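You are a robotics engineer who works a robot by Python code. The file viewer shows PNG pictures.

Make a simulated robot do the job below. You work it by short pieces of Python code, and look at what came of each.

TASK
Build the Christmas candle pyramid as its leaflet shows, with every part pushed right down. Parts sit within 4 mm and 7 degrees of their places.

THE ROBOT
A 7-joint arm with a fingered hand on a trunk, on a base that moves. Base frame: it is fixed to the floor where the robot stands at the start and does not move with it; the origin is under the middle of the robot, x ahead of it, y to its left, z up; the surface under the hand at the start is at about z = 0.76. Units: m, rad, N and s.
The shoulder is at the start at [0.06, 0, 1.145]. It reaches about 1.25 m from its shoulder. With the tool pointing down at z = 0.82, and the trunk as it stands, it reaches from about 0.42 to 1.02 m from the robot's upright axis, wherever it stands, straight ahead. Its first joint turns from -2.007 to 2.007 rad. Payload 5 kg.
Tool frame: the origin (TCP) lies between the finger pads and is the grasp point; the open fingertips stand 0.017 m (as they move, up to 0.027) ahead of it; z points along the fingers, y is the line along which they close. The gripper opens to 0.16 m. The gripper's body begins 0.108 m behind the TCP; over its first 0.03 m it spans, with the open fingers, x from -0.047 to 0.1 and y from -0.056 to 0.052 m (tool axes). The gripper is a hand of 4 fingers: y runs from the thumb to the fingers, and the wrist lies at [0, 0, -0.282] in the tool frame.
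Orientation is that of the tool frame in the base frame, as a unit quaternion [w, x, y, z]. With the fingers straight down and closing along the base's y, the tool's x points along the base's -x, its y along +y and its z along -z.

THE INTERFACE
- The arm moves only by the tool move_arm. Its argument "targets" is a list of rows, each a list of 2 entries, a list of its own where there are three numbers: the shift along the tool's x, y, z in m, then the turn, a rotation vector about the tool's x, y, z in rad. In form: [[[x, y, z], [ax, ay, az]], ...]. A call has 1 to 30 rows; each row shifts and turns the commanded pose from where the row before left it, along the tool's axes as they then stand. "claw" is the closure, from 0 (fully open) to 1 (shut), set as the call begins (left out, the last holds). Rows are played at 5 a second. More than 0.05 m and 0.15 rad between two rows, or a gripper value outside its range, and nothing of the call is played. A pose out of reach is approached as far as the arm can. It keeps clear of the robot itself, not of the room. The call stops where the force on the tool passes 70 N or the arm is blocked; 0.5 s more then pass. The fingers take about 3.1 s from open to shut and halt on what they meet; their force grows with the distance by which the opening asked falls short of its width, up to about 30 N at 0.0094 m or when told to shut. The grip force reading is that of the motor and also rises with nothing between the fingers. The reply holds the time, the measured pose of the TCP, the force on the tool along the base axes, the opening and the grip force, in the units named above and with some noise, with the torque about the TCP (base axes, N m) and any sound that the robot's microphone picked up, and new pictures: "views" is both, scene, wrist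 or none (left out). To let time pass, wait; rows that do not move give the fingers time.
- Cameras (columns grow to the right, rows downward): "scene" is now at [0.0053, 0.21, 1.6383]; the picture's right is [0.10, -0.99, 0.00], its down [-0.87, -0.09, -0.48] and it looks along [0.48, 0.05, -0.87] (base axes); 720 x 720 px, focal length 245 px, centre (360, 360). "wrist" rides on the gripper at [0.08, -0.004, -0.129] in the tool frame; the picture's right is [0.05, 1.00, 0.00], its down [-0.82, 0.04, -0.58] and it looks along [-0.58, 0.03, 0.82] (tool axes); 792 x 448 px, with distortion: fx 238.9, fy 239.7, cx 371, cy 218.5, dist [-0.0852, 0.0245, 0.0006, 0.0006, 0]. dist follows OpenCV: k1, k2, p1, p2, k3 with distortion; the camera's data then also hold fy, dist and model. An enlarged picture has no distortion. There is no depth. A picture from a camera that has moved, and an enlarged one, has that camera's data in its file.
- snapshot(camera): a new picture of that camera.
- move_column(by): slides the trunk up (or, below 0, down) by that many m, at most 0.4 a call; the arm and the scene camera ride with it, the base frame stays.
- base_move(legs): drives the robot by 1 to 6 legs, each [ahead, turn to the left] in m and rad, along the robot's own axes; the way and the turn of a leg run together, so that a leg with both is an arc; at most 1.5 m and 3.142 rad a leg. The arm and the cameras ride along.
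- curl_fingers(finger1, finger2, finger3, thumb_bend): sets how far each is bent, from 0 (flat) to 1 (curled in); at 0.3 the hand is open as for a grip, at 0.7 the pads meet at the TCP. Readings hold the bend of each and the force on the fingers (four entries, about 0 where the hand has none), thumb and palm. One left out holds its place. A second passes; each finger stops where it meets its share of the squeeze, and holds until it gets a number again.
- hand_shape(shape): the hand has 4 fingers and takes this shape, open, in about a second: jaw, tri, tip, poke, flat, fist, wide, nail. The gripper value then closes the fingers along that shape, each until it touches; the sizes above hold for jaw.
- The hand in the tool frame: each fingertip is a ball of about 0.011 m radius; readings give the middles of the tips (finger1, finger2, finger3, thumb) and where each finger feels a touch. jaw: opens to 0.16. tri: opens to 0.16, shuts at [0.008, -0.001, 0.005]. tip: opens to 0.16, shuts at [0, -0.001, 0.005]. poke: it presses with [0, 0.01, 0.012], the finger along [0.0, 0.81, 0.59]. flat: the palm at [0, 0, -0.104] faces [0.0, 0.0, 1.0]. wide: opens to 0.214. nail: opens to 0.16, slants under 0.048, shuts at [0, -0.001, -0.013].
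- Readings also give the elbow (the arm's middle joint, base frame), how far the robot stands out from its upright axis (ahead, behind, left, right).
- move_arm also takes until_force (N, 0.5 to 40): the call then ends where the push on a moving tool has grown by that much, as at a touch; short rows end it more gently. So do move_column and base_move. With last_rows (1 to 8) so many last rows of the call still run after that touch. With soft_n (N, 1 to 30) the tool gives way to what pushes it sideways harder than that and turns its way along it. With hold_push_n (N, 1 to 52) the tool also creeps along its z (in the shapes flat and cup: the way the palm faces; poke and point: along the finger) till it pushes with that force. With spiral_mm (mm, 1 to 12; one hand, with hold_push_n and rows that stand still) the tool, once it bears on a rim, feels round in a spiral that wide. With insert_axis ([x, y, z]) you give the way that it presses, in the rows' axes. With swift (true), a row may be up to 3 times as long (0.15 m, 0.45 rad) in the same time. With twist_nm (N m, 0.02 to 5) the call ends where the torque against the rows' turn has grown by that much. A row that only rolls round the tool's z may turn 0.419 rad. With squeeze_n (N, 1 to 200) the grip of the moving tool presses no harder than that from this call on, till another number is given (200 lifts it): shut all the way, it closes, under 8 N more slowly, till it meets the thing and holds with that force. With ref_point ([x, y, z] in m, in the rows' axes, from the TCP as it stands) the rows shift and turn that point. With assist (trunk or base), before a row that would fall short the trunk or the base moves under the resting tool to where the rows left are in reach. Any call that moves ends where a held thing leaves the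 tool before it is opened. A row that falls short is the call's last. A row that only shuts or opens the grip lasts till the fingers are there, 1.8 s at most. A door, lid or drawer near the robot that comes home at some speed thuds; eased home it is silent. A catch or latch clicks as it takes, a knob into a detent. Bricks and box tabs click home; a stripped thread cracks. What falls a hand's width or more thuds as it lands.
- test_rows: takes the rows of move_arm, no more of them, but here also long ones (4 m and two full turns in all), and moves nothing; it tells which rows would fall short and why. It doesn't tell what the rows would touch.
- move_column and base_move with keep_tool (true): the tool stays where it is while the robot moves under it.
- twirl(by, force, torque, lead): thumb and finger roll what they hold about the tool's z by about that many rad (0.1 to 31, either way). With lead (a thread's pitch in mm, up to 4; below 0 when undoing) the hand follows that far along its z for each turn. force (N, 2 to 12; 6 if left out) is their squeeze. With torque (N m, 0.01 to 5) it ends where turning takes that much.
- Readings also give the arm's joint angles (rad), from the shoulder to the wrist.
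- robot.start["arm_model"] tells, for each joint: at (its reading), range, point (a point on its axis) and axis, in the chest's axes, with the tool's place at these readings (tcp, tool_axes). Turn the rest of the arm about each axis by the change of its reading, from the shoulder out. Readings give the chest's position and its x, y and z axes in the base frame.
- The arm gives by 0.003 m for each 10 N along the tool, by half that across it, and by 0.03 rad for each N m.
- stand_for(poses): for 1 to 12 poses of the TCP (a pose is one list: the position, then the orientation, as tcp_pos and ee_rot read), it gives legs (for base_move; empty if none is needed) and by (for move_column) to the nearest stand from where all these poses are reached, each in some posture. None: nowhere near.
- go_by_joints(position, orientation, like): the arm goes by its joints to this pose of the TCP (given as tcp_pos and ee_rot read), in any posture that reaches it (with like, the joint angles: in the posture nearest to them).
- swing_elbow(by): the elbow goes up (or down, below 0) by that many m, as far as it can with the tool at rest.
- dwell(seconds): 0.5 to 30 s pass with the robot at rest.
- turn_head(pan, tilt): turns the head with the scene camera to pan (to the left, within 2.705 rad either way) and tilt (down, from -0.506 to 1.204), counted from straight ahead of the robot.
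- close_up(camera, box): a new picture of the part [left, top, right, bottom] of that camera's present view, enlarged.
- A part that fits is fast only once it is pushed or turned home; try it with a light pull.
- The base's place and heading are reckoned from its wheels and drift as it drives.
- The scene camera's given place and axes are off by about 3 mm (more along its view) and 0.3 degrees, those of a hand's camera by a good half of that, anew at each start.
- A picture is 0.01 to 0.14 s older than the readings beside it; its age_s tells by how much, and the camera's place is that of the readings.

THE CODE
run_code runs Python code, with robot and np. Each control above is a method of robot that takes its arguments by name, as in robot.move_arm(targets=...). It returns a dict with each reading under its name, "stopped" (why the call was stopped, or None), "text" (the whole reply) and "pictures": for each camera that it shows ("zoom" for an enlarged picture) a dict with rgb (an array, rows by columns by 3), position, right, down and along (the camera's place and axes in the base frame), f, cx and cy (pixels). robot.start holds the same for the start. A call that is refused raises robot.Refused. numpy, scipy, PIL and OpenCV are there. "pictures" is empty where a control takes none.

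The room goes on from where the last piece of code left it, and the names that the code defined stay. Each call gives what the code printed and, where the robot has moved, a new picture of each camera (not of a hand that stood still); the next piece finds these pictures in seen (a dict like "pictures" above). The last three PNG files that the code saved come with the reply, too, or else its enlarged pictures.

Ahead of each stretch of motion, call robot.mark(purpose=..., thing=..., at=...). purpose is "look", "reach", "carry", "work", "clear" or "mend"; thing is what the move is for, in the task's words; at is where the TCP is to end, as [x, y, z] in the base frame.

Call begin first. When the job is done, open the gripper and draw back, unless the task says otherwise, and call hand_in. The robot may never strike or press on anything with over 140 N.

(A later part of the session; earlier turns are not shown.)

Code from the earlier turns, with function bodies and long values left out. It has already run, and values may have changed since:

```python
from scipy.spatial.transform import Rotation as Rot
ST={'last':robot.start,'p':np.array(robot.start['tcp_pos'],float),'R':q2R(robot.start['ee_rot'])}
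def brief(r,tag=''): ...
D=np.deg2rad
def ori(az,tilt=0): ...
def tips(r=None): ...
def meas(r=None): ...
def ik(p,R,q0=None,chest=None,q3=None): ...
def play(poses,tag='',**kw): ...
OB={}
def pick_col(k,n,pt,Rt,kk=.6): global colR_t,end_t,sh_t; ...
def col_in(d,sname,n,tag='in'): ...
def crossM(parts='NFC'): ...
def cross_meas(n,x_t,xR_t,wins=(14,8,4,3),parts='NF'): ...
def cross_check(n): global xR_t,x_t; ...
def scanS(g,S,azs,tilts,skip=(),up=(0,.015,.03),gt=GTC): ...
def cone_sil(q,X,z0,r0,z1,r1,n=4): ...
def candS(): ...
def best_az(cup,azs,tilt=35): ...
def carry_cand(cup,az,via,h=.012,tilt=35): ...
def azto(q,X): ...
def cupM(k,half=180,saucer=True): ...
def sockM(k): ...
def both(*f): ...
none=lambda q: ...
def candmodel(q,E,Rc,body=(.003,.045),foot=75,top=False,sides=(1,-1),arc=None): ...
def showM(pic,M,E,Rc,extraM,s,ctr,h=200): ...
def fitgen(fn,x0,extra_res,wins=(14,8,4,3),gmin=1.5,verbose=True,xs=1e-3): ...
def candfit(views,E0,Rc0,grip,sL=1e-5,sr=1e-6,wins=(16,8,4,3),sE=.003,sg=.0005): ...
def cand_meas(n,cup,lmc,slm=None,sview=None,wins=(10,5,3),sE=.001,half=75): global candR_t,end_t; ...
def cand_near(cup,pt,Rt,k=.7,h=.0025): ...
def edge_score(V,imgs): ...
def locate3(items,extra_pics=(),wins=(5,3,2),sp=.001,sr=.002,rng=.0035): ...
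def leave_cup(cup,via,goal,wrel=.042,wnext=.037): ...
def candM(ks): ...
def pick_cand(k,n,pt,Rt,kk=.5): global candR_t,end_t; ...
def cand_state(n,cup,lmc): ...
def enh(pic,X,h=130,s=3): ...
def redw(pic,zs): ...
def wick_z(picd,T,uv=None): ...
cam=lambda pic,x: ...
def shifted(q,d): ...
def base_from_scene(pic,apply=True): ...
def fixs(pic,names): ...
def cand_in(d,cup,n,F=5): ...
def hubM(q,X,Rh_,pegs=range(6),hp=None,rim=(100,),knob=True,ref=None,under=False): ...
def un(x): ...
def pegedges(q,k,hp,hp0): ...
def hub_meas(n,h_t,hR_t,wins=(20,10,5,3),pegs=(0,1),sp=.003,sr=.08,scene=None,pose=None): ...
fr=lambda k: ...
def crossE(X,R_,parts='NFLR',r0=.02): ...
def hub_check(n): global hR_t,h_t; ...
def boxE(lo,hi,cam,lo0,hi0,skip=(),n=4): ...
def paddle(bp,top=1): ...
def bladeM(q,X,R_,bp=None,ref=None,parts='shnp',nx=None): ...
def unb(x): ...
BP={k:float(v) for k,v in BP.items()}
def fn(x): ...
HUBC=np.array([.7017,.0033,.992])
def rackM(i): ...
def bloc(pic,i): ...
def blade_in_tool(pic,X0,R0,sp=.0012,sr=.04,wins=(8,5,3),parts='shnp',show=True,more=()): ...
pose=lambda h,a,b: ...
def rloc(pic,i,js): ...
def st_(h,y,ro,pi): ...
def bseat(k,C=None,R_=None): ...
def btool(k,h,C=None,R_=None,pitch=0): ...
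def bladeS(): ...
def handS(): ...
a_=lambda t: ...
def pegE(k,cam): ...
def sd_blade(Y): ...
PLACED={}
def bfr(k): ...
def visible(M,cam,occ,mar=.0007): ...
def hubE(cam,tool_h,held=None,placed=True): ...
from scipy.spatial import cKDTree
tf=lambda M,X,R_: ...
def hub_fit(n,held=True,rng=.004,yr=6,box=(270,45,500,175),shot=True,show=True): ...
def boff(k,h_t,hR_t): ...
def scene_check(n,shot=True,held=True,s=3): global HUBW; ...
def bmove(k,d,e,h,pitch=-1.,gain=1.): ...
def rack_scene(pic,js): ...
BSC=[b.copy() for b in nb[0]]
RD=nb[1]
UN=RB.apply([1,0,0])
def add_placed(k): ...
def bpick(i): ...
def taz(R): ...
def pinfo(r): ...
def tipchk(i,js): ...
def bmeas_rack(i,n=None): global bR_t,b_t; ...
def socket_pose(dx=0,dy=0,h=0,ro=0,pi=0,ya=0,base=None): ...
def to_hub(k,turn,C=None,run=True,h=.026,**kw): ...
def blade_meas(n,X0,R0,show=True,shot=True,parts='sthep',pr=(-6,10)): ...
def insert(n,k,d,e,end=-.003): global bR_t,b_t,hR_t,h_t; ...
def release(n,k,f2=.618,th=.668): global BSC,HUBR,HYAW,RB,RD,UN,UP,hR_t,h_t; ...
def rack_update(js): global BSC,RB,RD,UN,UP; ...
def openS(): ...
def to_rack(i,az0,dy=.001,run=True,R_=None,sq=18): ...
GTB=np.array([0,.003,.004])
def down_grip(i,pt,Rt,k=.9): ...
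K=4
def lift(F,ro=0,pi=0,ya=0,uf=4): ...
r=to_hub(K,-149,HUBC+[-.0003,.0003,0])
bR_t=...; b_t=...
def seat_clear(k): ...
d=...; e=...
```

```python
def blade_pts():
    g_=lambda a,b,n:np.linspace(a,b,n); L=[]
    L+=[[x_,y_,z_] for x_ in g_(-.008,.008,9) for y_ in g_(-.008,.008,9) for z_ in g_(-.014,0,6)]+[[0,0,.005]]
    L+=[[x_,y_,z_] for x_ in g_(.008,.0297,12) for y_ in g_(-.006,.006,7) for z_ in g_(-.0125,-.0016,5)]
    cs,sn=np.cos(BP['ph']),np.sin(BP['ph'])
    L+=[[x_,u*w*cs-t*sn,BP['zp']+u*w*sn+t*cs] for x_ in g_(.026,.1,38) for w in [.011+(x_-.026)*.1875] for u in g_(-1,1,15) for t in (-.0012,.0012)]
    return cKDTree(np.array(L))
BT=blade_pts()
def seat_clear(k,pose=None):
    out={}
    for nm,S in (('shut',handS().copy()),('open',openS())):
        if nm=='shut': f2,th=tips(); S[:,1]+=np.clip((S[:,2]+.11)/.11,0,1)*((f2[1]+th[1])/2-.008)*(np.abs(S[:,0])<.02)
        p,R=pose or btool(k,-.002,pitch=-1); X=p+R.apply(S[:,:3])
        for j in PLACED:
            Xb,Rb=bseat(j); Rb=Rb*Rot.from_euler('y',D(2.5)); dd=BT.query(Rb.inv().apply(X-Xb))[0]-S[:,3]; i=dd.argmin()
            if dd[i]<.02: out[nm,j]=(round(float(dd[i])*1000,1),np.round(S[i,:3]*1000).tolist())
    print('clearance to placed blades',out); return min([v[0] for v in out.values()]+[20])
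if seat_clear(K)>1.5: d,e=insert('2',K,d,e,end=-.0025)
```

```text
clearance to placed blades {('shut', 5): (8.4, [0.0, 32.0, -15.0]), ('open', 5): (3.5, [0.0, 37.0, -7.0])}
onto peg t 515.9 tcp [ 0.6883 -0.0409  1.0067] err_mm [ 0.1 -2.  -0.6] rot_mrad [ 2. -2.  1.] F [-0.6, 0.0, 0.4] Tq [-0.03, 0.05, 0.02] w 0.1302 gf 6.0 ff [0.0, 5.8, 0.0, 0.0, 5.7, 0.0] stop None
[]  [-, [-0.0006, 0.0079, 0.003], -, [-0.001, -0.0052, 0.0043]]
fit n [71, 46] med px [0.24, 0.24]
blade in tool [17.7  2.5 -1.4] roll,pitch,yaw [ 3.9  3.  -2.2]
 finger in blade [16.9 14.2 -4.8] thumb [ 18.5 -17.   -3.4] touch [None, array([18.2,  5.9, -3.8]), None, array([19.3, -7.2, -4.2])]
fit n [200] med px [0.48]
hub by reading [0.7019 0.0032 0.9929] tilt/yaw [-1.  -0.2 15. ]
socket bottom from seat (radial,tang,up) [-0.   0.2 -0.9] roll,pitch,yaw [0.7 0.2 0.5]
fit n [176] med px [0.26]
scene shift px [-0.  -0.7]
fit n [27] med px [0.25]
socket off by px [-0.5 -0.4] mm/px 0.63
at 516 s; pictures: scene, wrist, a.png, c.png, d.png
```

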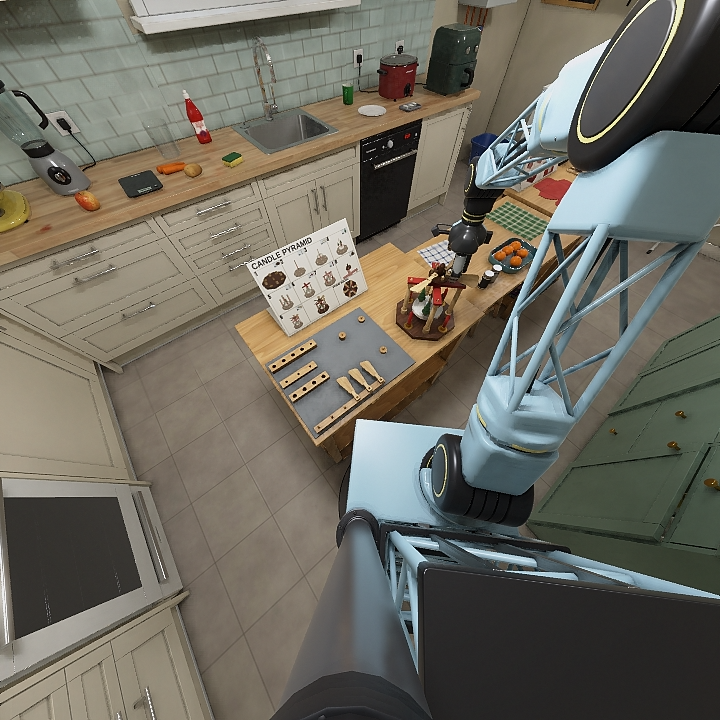

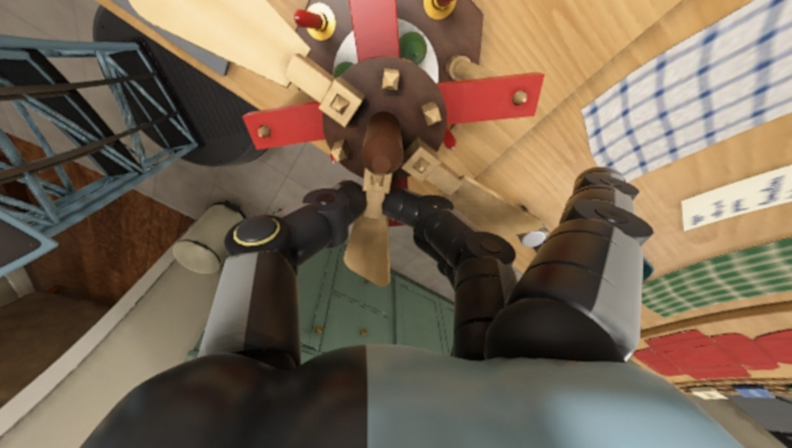

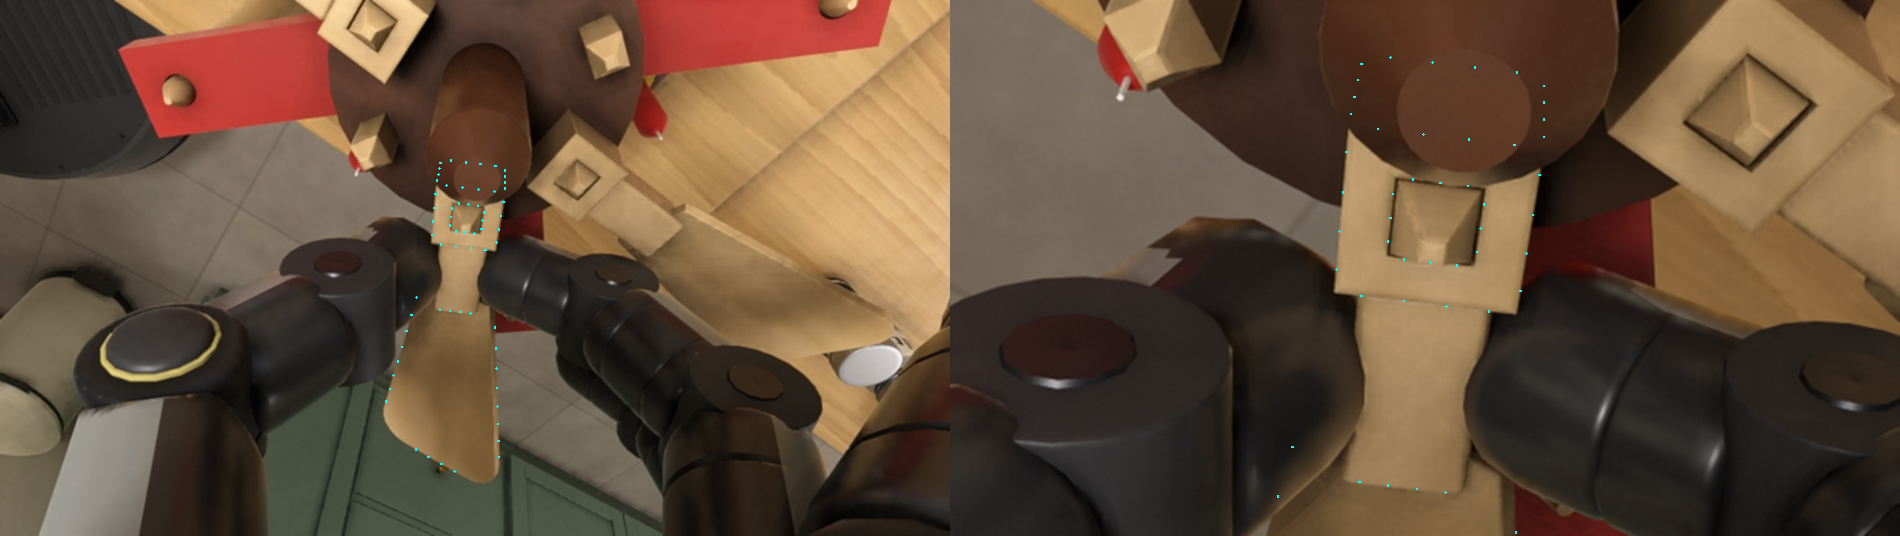

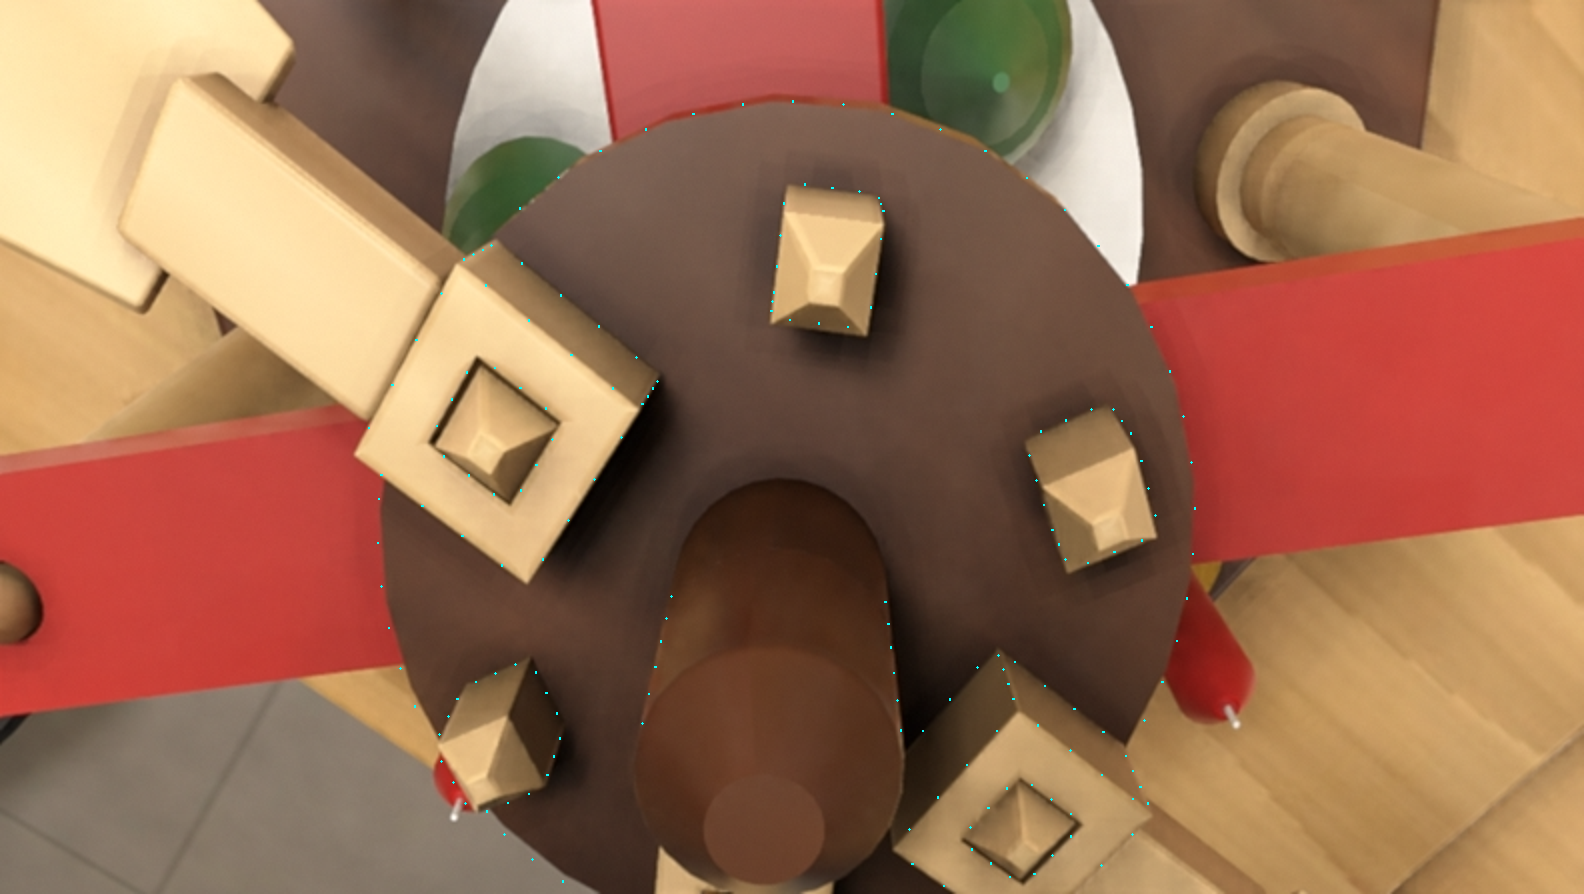

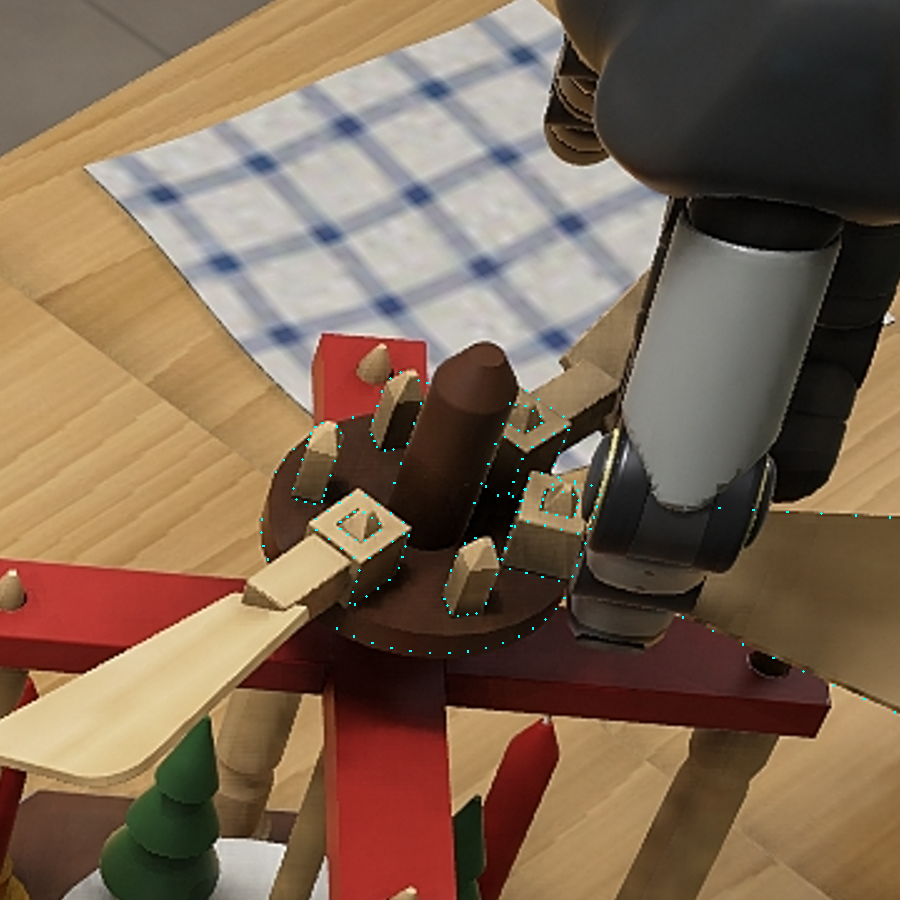

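```python
r=release('2',4,f2=.628,th=.668); rack_update(range(3,6))
GB=np.array([.0184,0,-.0032]); RG=Rot.from_rotvec(UN*D(1.6))*ori(224.2+2.6,-.7)
res=to_rack(3,taz(ST['R']),dy=-.0005,run=False)
```

```text
release t 517.0 tcp [ 0.6884 -0.0408  1.007 ] err_mm [ 0.2 -1.9 -0.3] rot_mrad [ 1. -0.  2.] F [0.9, 0.1, 0.0] Tq [-0.03, 0.05, 0.01] w 0.1364 gf 0.1 ff [0.0, 0.0, 0.0, 0.1, 0.0, 0.0] stop None
[0.0, 0.62, 0.54, 0.66] [[0.5, 26.8, 5.9], [-0.6, -21.1, 4.2]] None F blade [ 0.  -0.1  0.4] []
fit n [196] med px [0.45]
hub by reading [0.701  0.0016 0.9931] tilt/yaw [ 0.1 -0.4 15. ]
fit n [139] med px [0.24]
rack shift mm [ 0.1 -0.2] yaw 0.02
26 [(0, 1, 'pb4'), (1, 10, 'pb5'), (23, 7, 'blade3'), (24, 0, 'blade3'), (25, -2, 'blade3')]
 every row is in reach
at 517 s; pictures: scene, wrist, c.png, b.png
```

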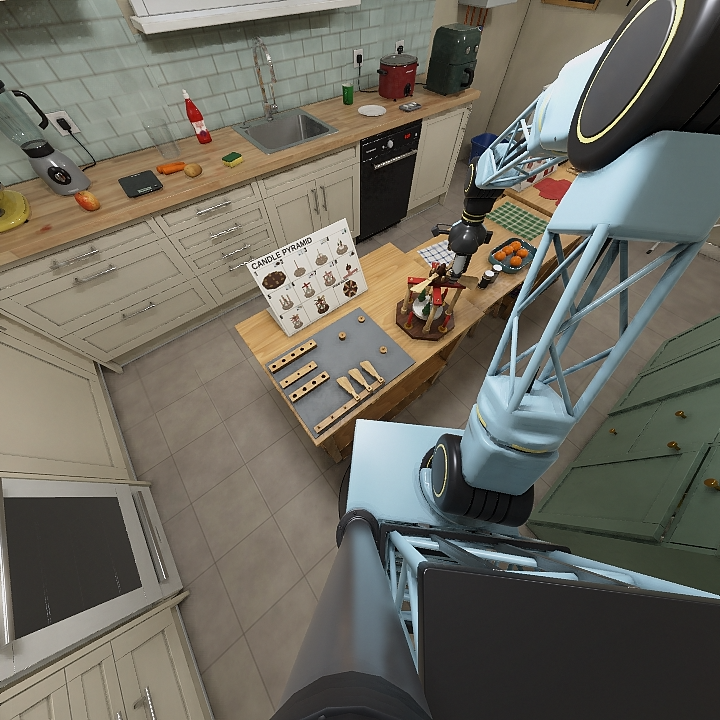

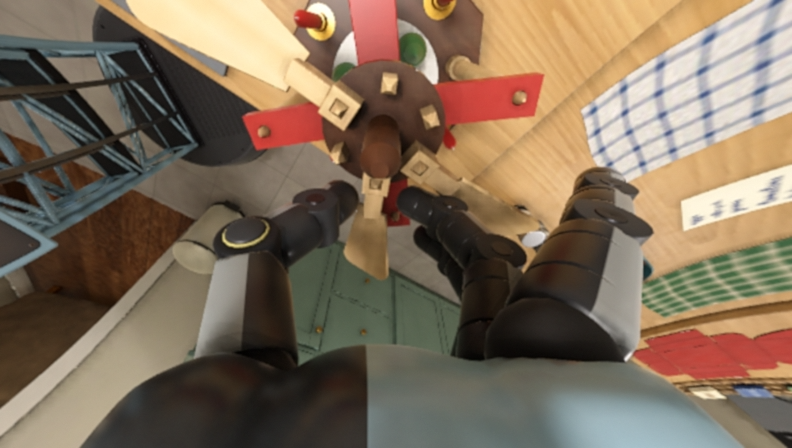

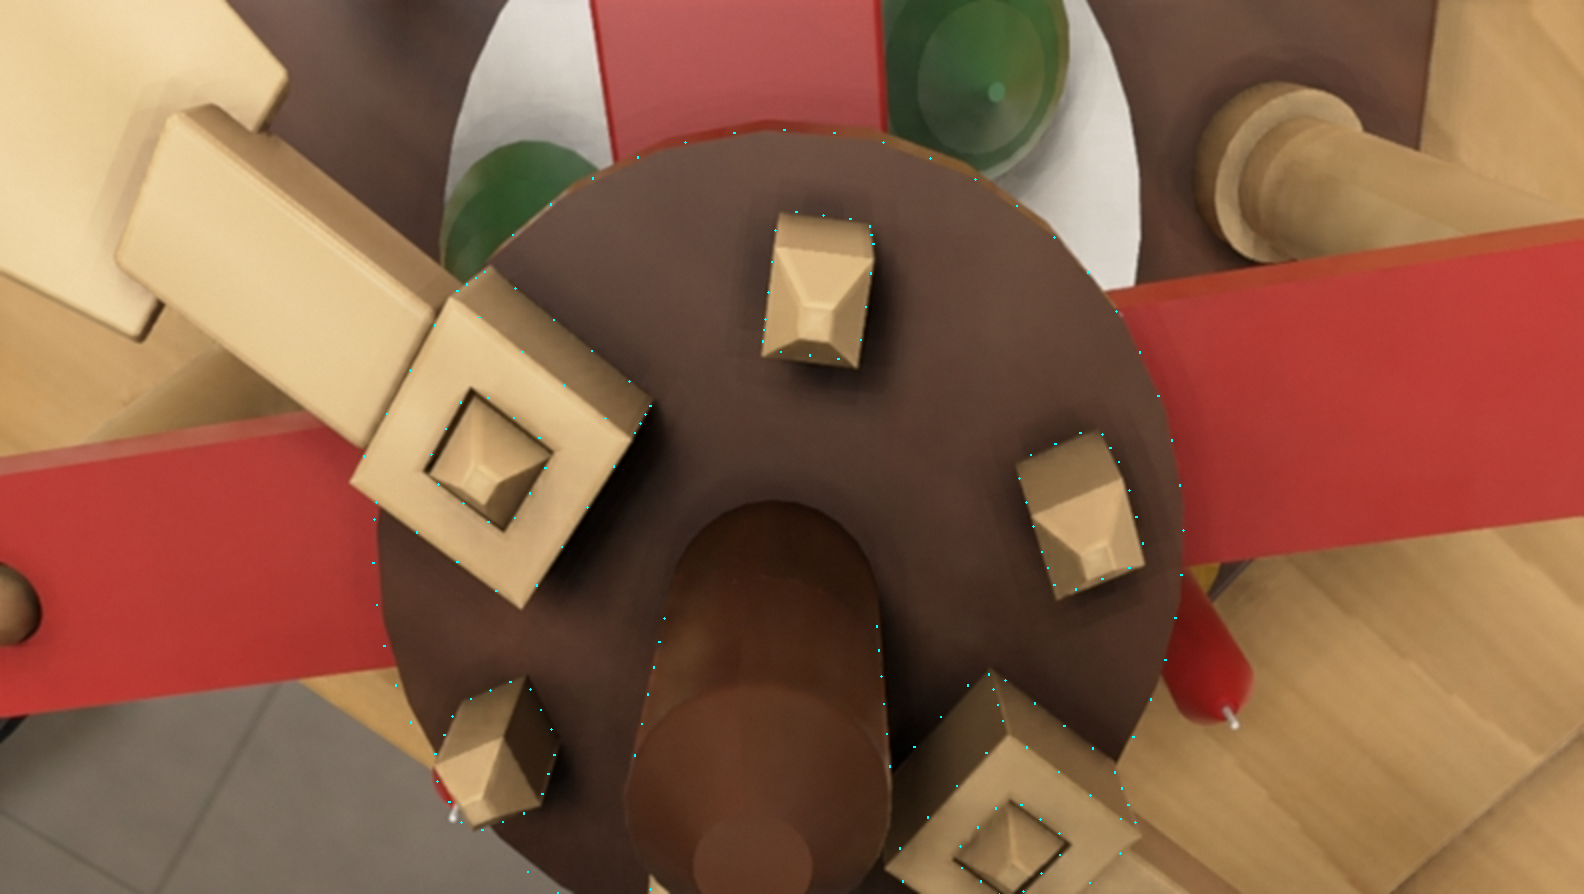

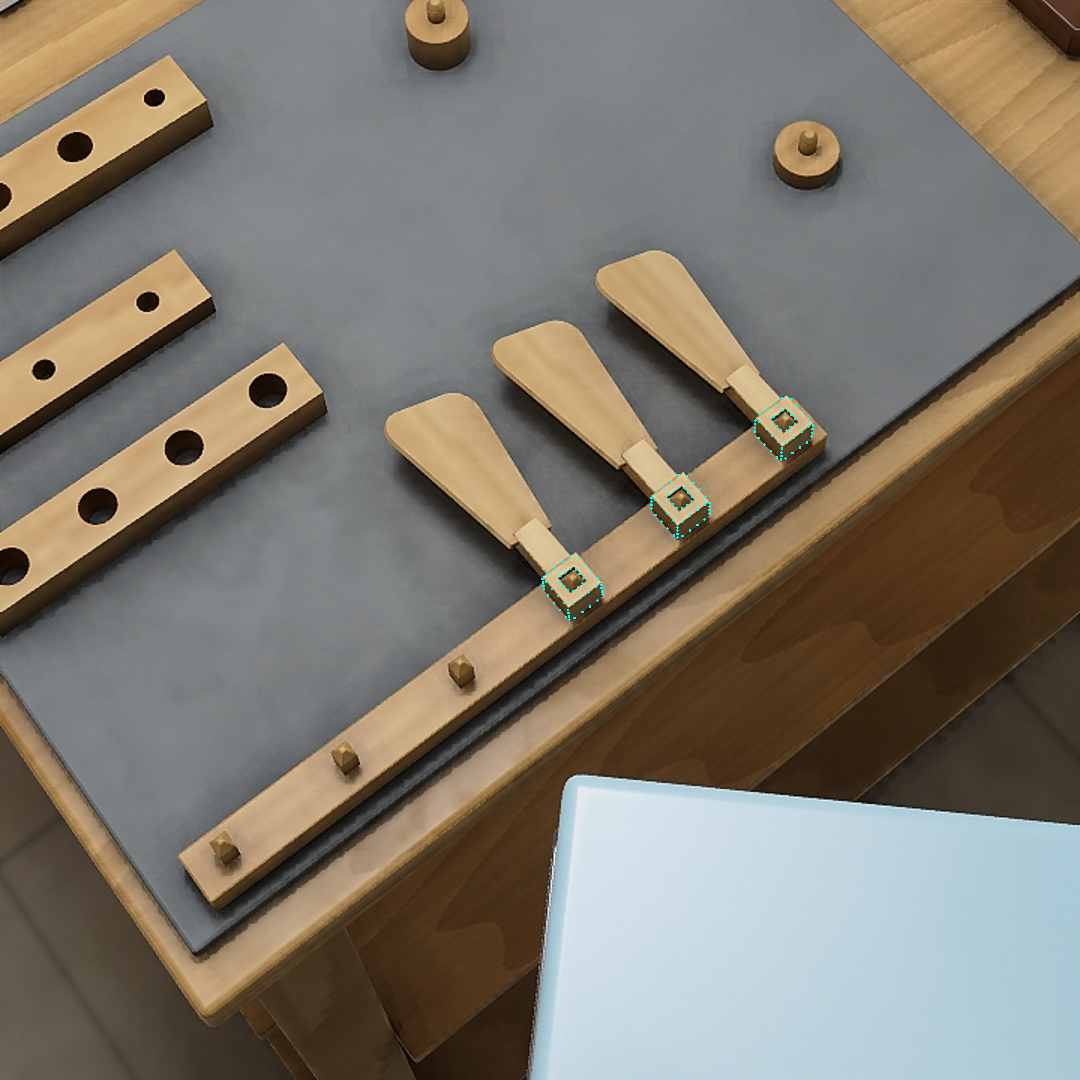

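```python
res=to_rack(3,taz(ST['R']),dy=-.0005)
if res:
    pt,Rt=res; u=RD.inv().apply(pt+Rt.apply(GTB)-BSC[3])-GB
    if np.abs(u[:2]).max()<.0045: pt,Rt=down_grip(3,pt,Rt)
```

```text
26 [(0, 1, 'pb4'), (1, 10, 'pb5'), (23, 7, 'blade3'), (24, 0, 'blade3'), (25, -2, 'blade3')]
 every row is in reach
to b3 t 522.5 tcp [0.315  0.2564 0.8062] err_mm [ 0.2 -1.1  0.4] rot_mrad [4. 3. 2.] F [-0.3, 0.6, 0.3] Tq [0.01, 0.0, -0.01] w 0.136 gf 0.1 ff [0.0, 0.0, 0.0, 0.0, 0.1, 0.1] stop None
[-0.45, 0.445, 0.34, 2.548, -0.576, 0.215, -1.065] [0.0, 0.62, 0.54, 0.66]
fit n [170] med px [0.26]
true [0.3167 0.2558 0.8065] -reading [ 1.7 -0.6  0.3] -cmd [ 1.9 -1.7  0.7] [2. 4. 4.]
grip in blade [18.2 -2.6  4.5] want [18.4  0.  -3.2]
down b3 t 523.7 tcp [0.3139 0.2576 0.7993] err_mm [-0.9  0.1  0.5] rot_mrad [ 2. -3. -7.] F [-0.7, 0.2, -0.9] Tq [-0.01, 0.01, 0.03] w 0.136 gf 0.1 ff [0.0, 0.0, 0.0, 0.0, 0.1, 0.0] stop None
[0.0, 0.62, 0.54, 0.66] [[0.5, 26.8, 5.9], [-0.6, -21.1, 4.2]] None F blade [-0.4  0.6 -0.9] []
fit n [127] med px [0.14]
true [0.3137 0.2572 0.7999] -reading [-0.2 -0.4  0.6] -cmd [-1.  -0.2  1. ] [ 2. -2. -6.]
grip in rack [17.5  0.5 -2.2] want [18.4  0.  -3.2]
finger [16.1 24.4 -3.4] bar clearance 0.4
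thumb [ 19.  -23.5  -3.1] bar clearance 0.6
at 524 s; pictures: scene, wrist, a.png
```

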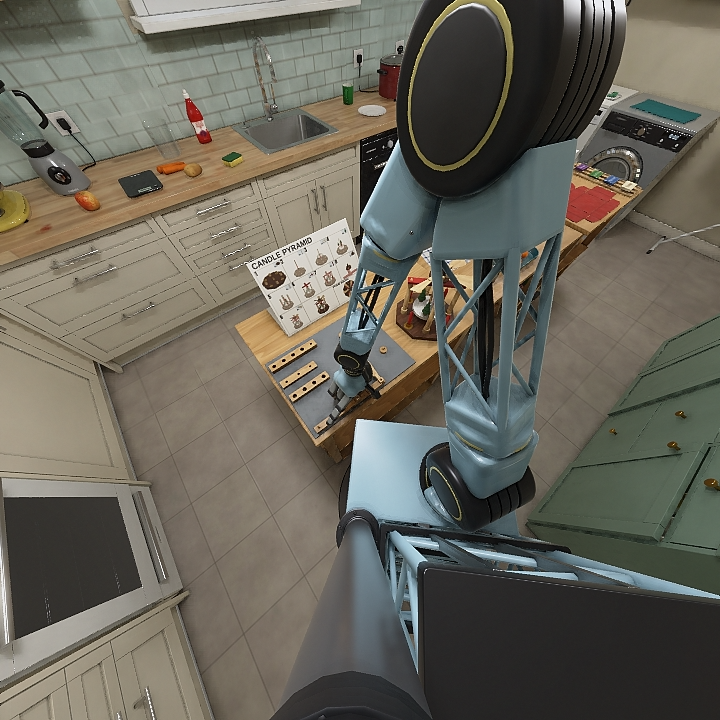

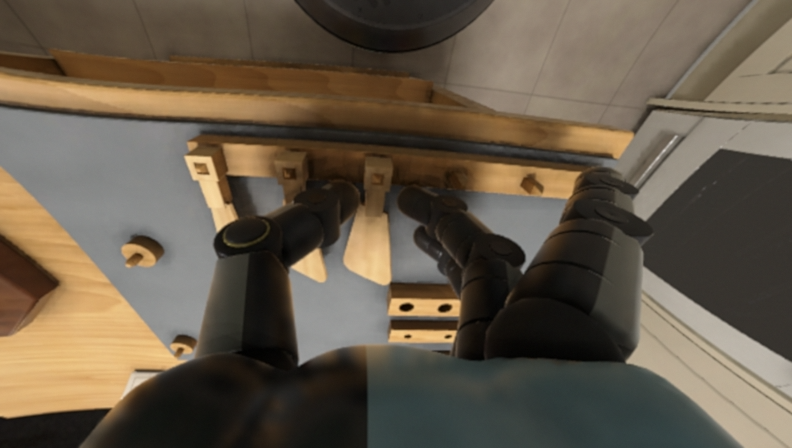

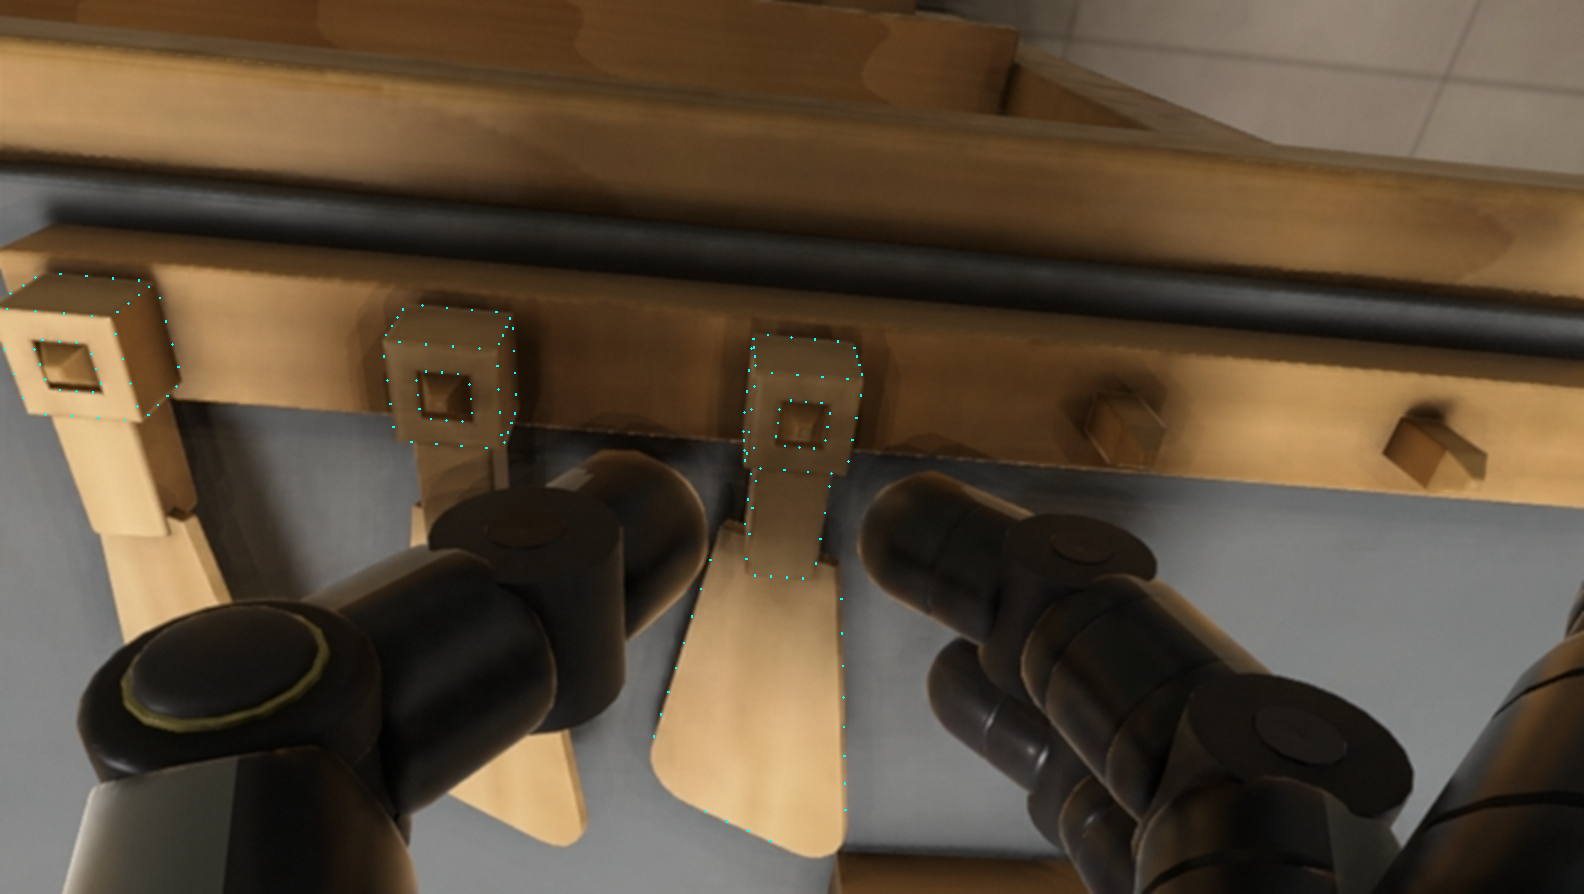

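```python
r=play([(ST['p']+UN*.0005+[0,0,-.0006],ST['R'])],'trim'); pinfo(r)
if r['finger forces'][1]<.4:
    r=robot.curl_fingers(finger2=.77,thumb_bend=.694); brief(r,'pinch b3'); pinfo(r)
    bmeas_rack(3)
```

```text
trim t 524.2 tcp [0.3127 0.2584 0.7988] err_mm [-2.4  0.6  0.6] rot_mrad [ 2. -3. -7.] F [1.1, 0.4, -0.2] Tq [-0.03, -0.01, -0.04] w 0.136 gf 0.4 ff [0.0, 0.1, 0.0, 0.0, 0.2, 0.0] stop None
[0.0, 0.62, 0.54, 0.66] [[0.5, 26.8, 5.9], [-0.6, -21.1, 4.2]] None F blade [ 1.1 -0.5 -0.2] []
pinch b3 t 525.4 tcp [0.3133 0.2588 0.7988] err_mm [-1.8  1.   0.6] rot_mrad [ 0. -3. -5.] F [1.2, -1.3, 2.7] Tq [-0.07, -0.06, 0.02] w 0.1303 gf 8.2 ff [0.0, 7.7, 0.1, 0.0, 9.7, 0.1] stop None
[0.0, 0.68, 0.54, 0.7] [[0.7, 16.0, 3.9], [-0.4, -15.1, 4.1]]  [-, [-0.001, 0.0082, 0.0043], -, [0.0007, -0.0074, 0.0066]] F blade [ 0.1 -0.7  1.7] []
fit n [88, 70] med px [0.14, 0.28]
blade in tool [17.8  2.4  0.3] roll,pitch,yaw [ 1.   0.8 -1.2]
 finger in blade [16.8 13.9 -3.6] thumb [ 18.7 -17.1  -3.3] touch [None, array([18.7,  6.2, -3.9]), None, array([17.4, -9.5, -5.9])]
blade world roll,pitch,yaw [2.4 1.3 0.8]
at 525 s; pictures: scene, wrist, a.png
```

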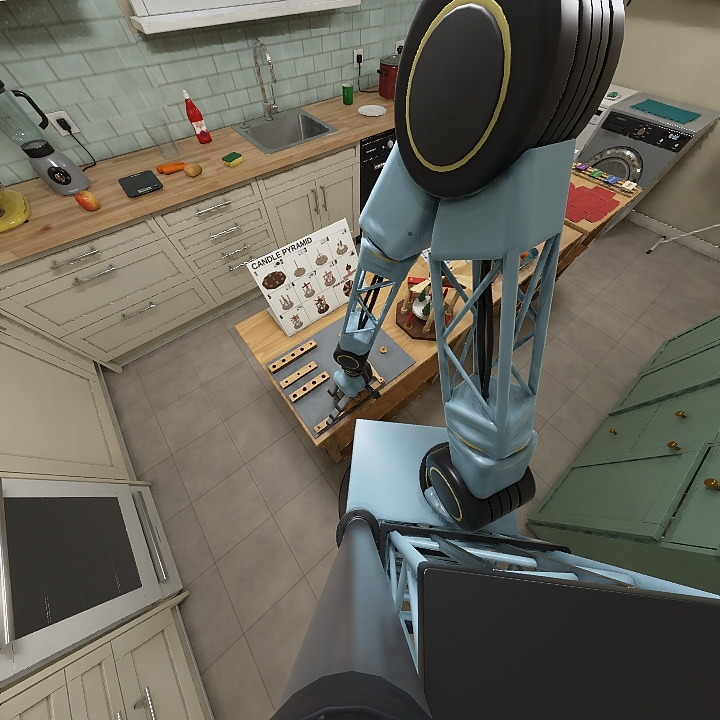

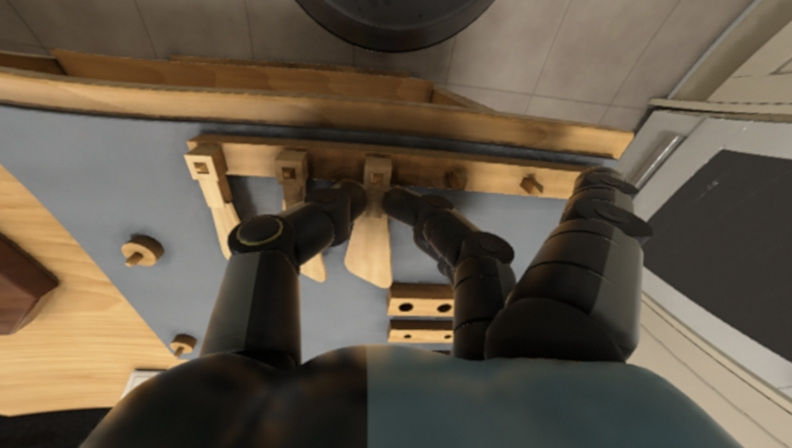

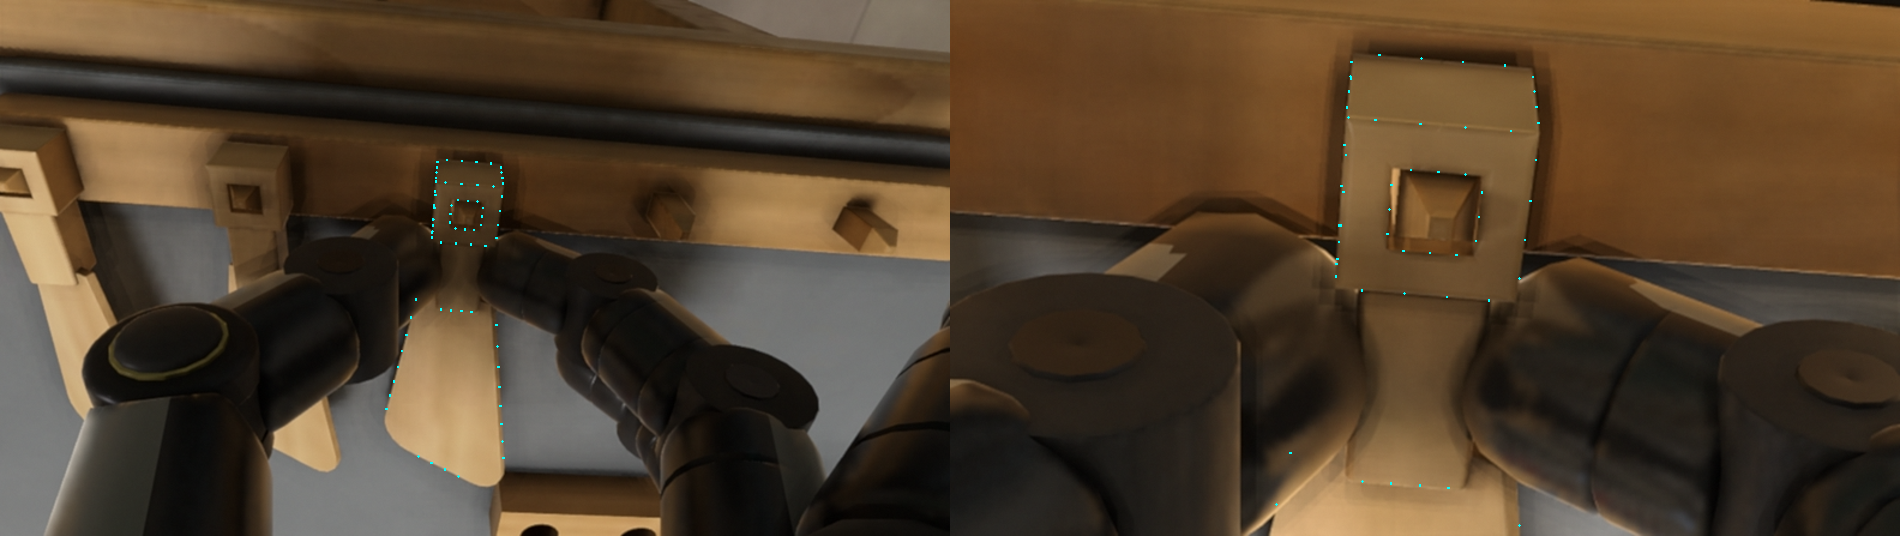

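```python
K=1; robot.mark(purpose='carry',thing='blade',at=btool(K,0)[0].round(4).tolist())
r=lift(np.array([0,-.3,0]),ro=-2.2,pi=-.3)
b_t,bR_t=blade_meas('3',b_t,bR_t,pr=(-4,6)); OB.pop('blade3',None)
if not r['stopped']: to_hub(K,29,HUBC+[-.0007,-.0012,0],run=False); seat_clear(K); print(np.round(ik(*btool(K,0),q0=[0,.4,0,1.8,0,1,-2.8],q3=0)[0],2))
```

```text
lift t 526.9 tcp [0.3121 0.2599 0.8022] err_mm [-2.9  2.   0. ] rot_mrad [-1. -1. -2.] F [-0.4, -1.3, 0.8] Tq [-0.04, -0.03, 0.03] w 0.1304 gf 8.1 ff [0.1, 7.4, 0.0, 0.1, 8.0, 0.0] stop stopped in row 5: the force on the tool changed by as much as was asked; the commanded pose now lies on the row's line, as far along as the tool got
[0.0, 0.69, 0.54, 0.69] [[0.7, 16.0, 3.9], [-0.4, -15.1, 4.1]]  [-, [-0.0023, 0.0084, 0.0036], -, [-0.0016, -0.0047, 0.0047]] F blade [-1.2 -0.7  0.8] []
fit n [80, 63] med px [0.15, 0.19]
blade in tool [17.5  2.2 -0.4] roll,pitch,yaw [ 1.3  1.8 -0.8]
 finger in blade [16.7 14.  -4.1] thumb [ 18.4 -17.   -3.6] touch [None, array([19.8,  6.5, -3.5]), None, array([19.4, -6.6, -4.4])]
at 527 s; pictures: scene, wrist, a.png
```

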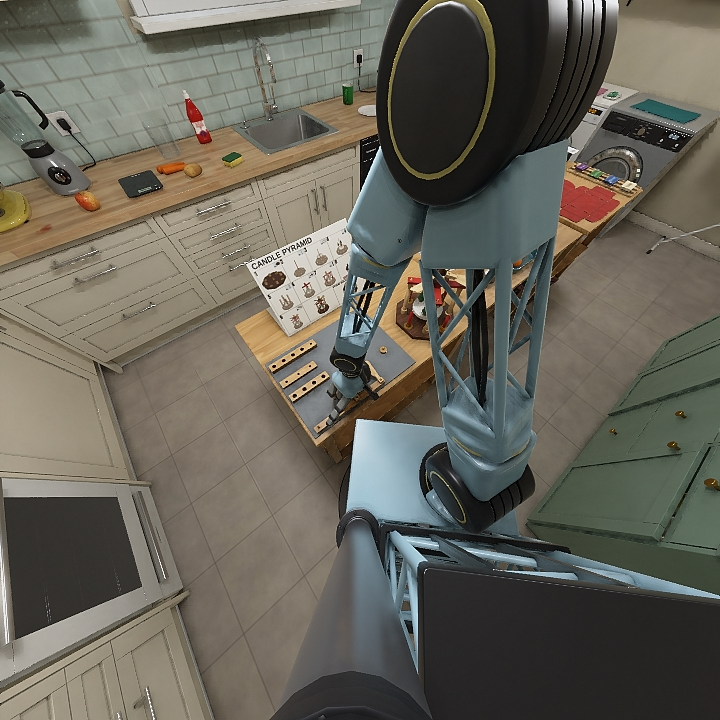

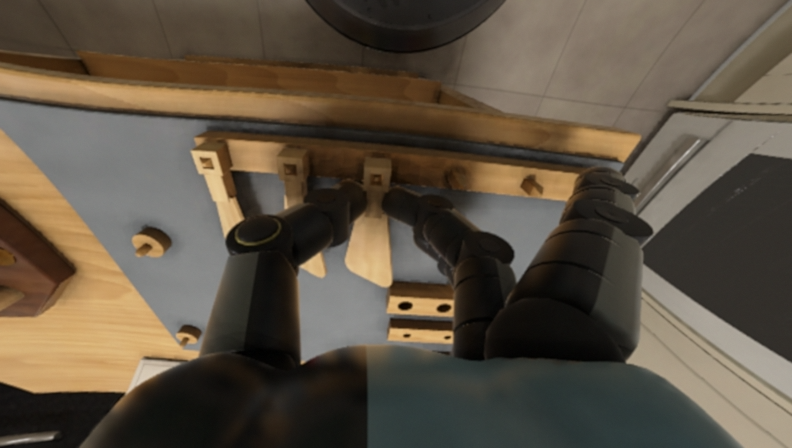

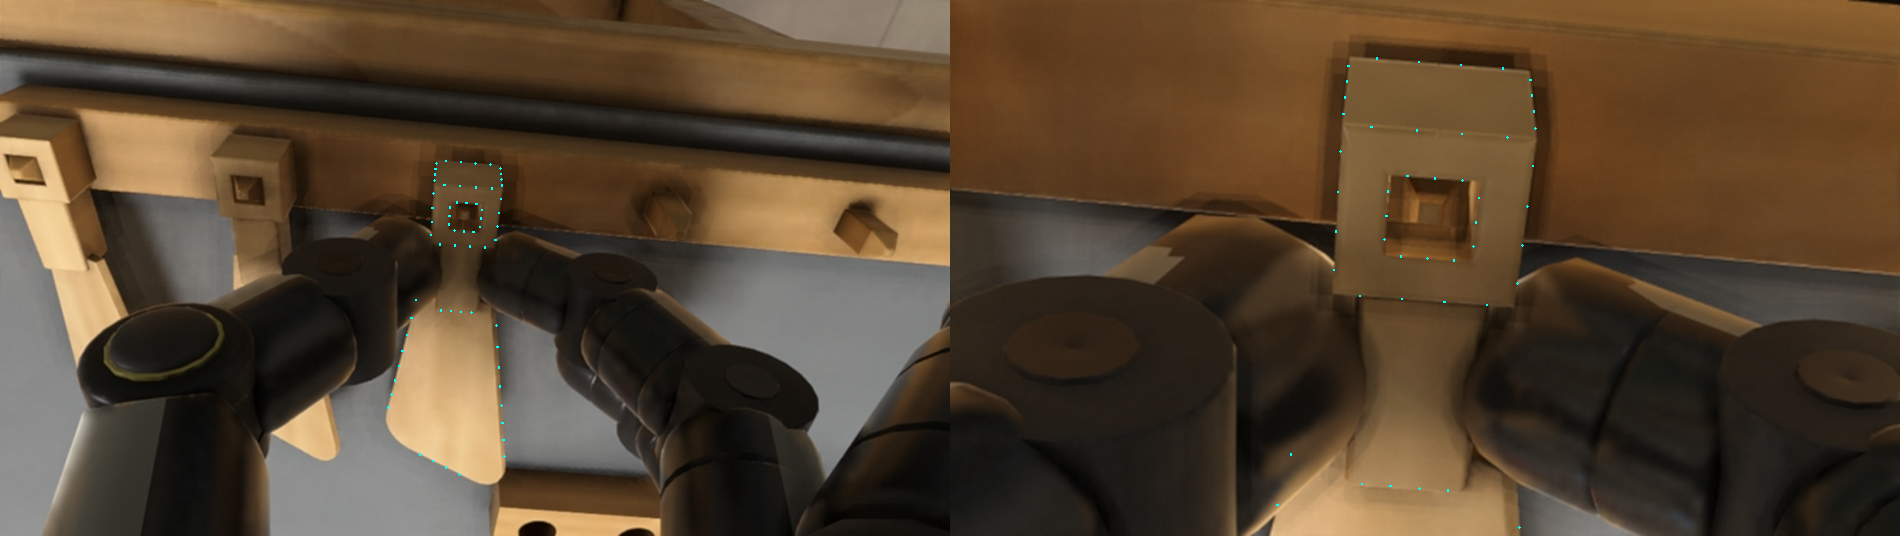

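```python
r=play([socket_pose(-.0007*f,-.0004*f,h) for h,f in((.0008,.8),(.003,1),(.006,1),(.010,1),(.015,1),(.019,1),(.021,1))],'lift',until_force=4.5); pinfo(r)
b_t,bR_t=blade_meas('3',b_t,bR_t,pr=(-4,6))
if not r['stopped']: to_hub(K,29,HUBC+[-.0007,-.0012,0],run=False); seat_clear(K); print(np.round(ik(*btool(K,0),q0=[0,.4,0,1.8,0,1,-2.8],q3=0)[0],2))
```

```text
lift t 528.8 tcp [0.313  0.2588 0.8221] err_mm [-1.8  1.7 -1.1] rot_mrad [-2. -4. -5.] F [0.4, 0.3, 0.3] Tq [-0.04, 0.0, 0.02] w 0.1304 gf 7.5 ff [0.0, 7.6, 0.0, 0.0, 7.3, 0.0] stop None
[0.0, 0.69, 0.54, 0.69] [[0.7, 16.0, 3.9], [-0.4, -15.1, 4.1]]  [-, [-0.0005, 0.0078, 0.0041], -, [-0.0008, -0.0045, 0.0042]] F blade [ 0.5 -0.1  0.3] []
fit n [77, 63] med px [0.28, 0.23]
blade in tool [17.6  2.4 -0.1] roll,pitch,yaw [ 1.7  1.1 -1.2]
 finger in blade [16.6 13.9 -4.1] thumb [ 18.5 -17.1  -3.4] touch [None, array([18. ,  5.8, -4.1]), None, array([18.6, -6.5, -3.8])]
19 0.7 [(15, 11, 'phub'), (16, 6, 'phub'), (17, 6, 'phub'), (18, 3, 'phub')]
 every row is in reach
clearance to placed blades {('shut', 2): (9.3, [0.0, 26.0, -7.0]), ('open', 2): (4.8, [0.0, 37.0, -7.0])}
[-0.07  0.44  0.    1.77  0.01  0.9  -2.85]
at 529 s; pictures: scene, wrist, a.png
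```

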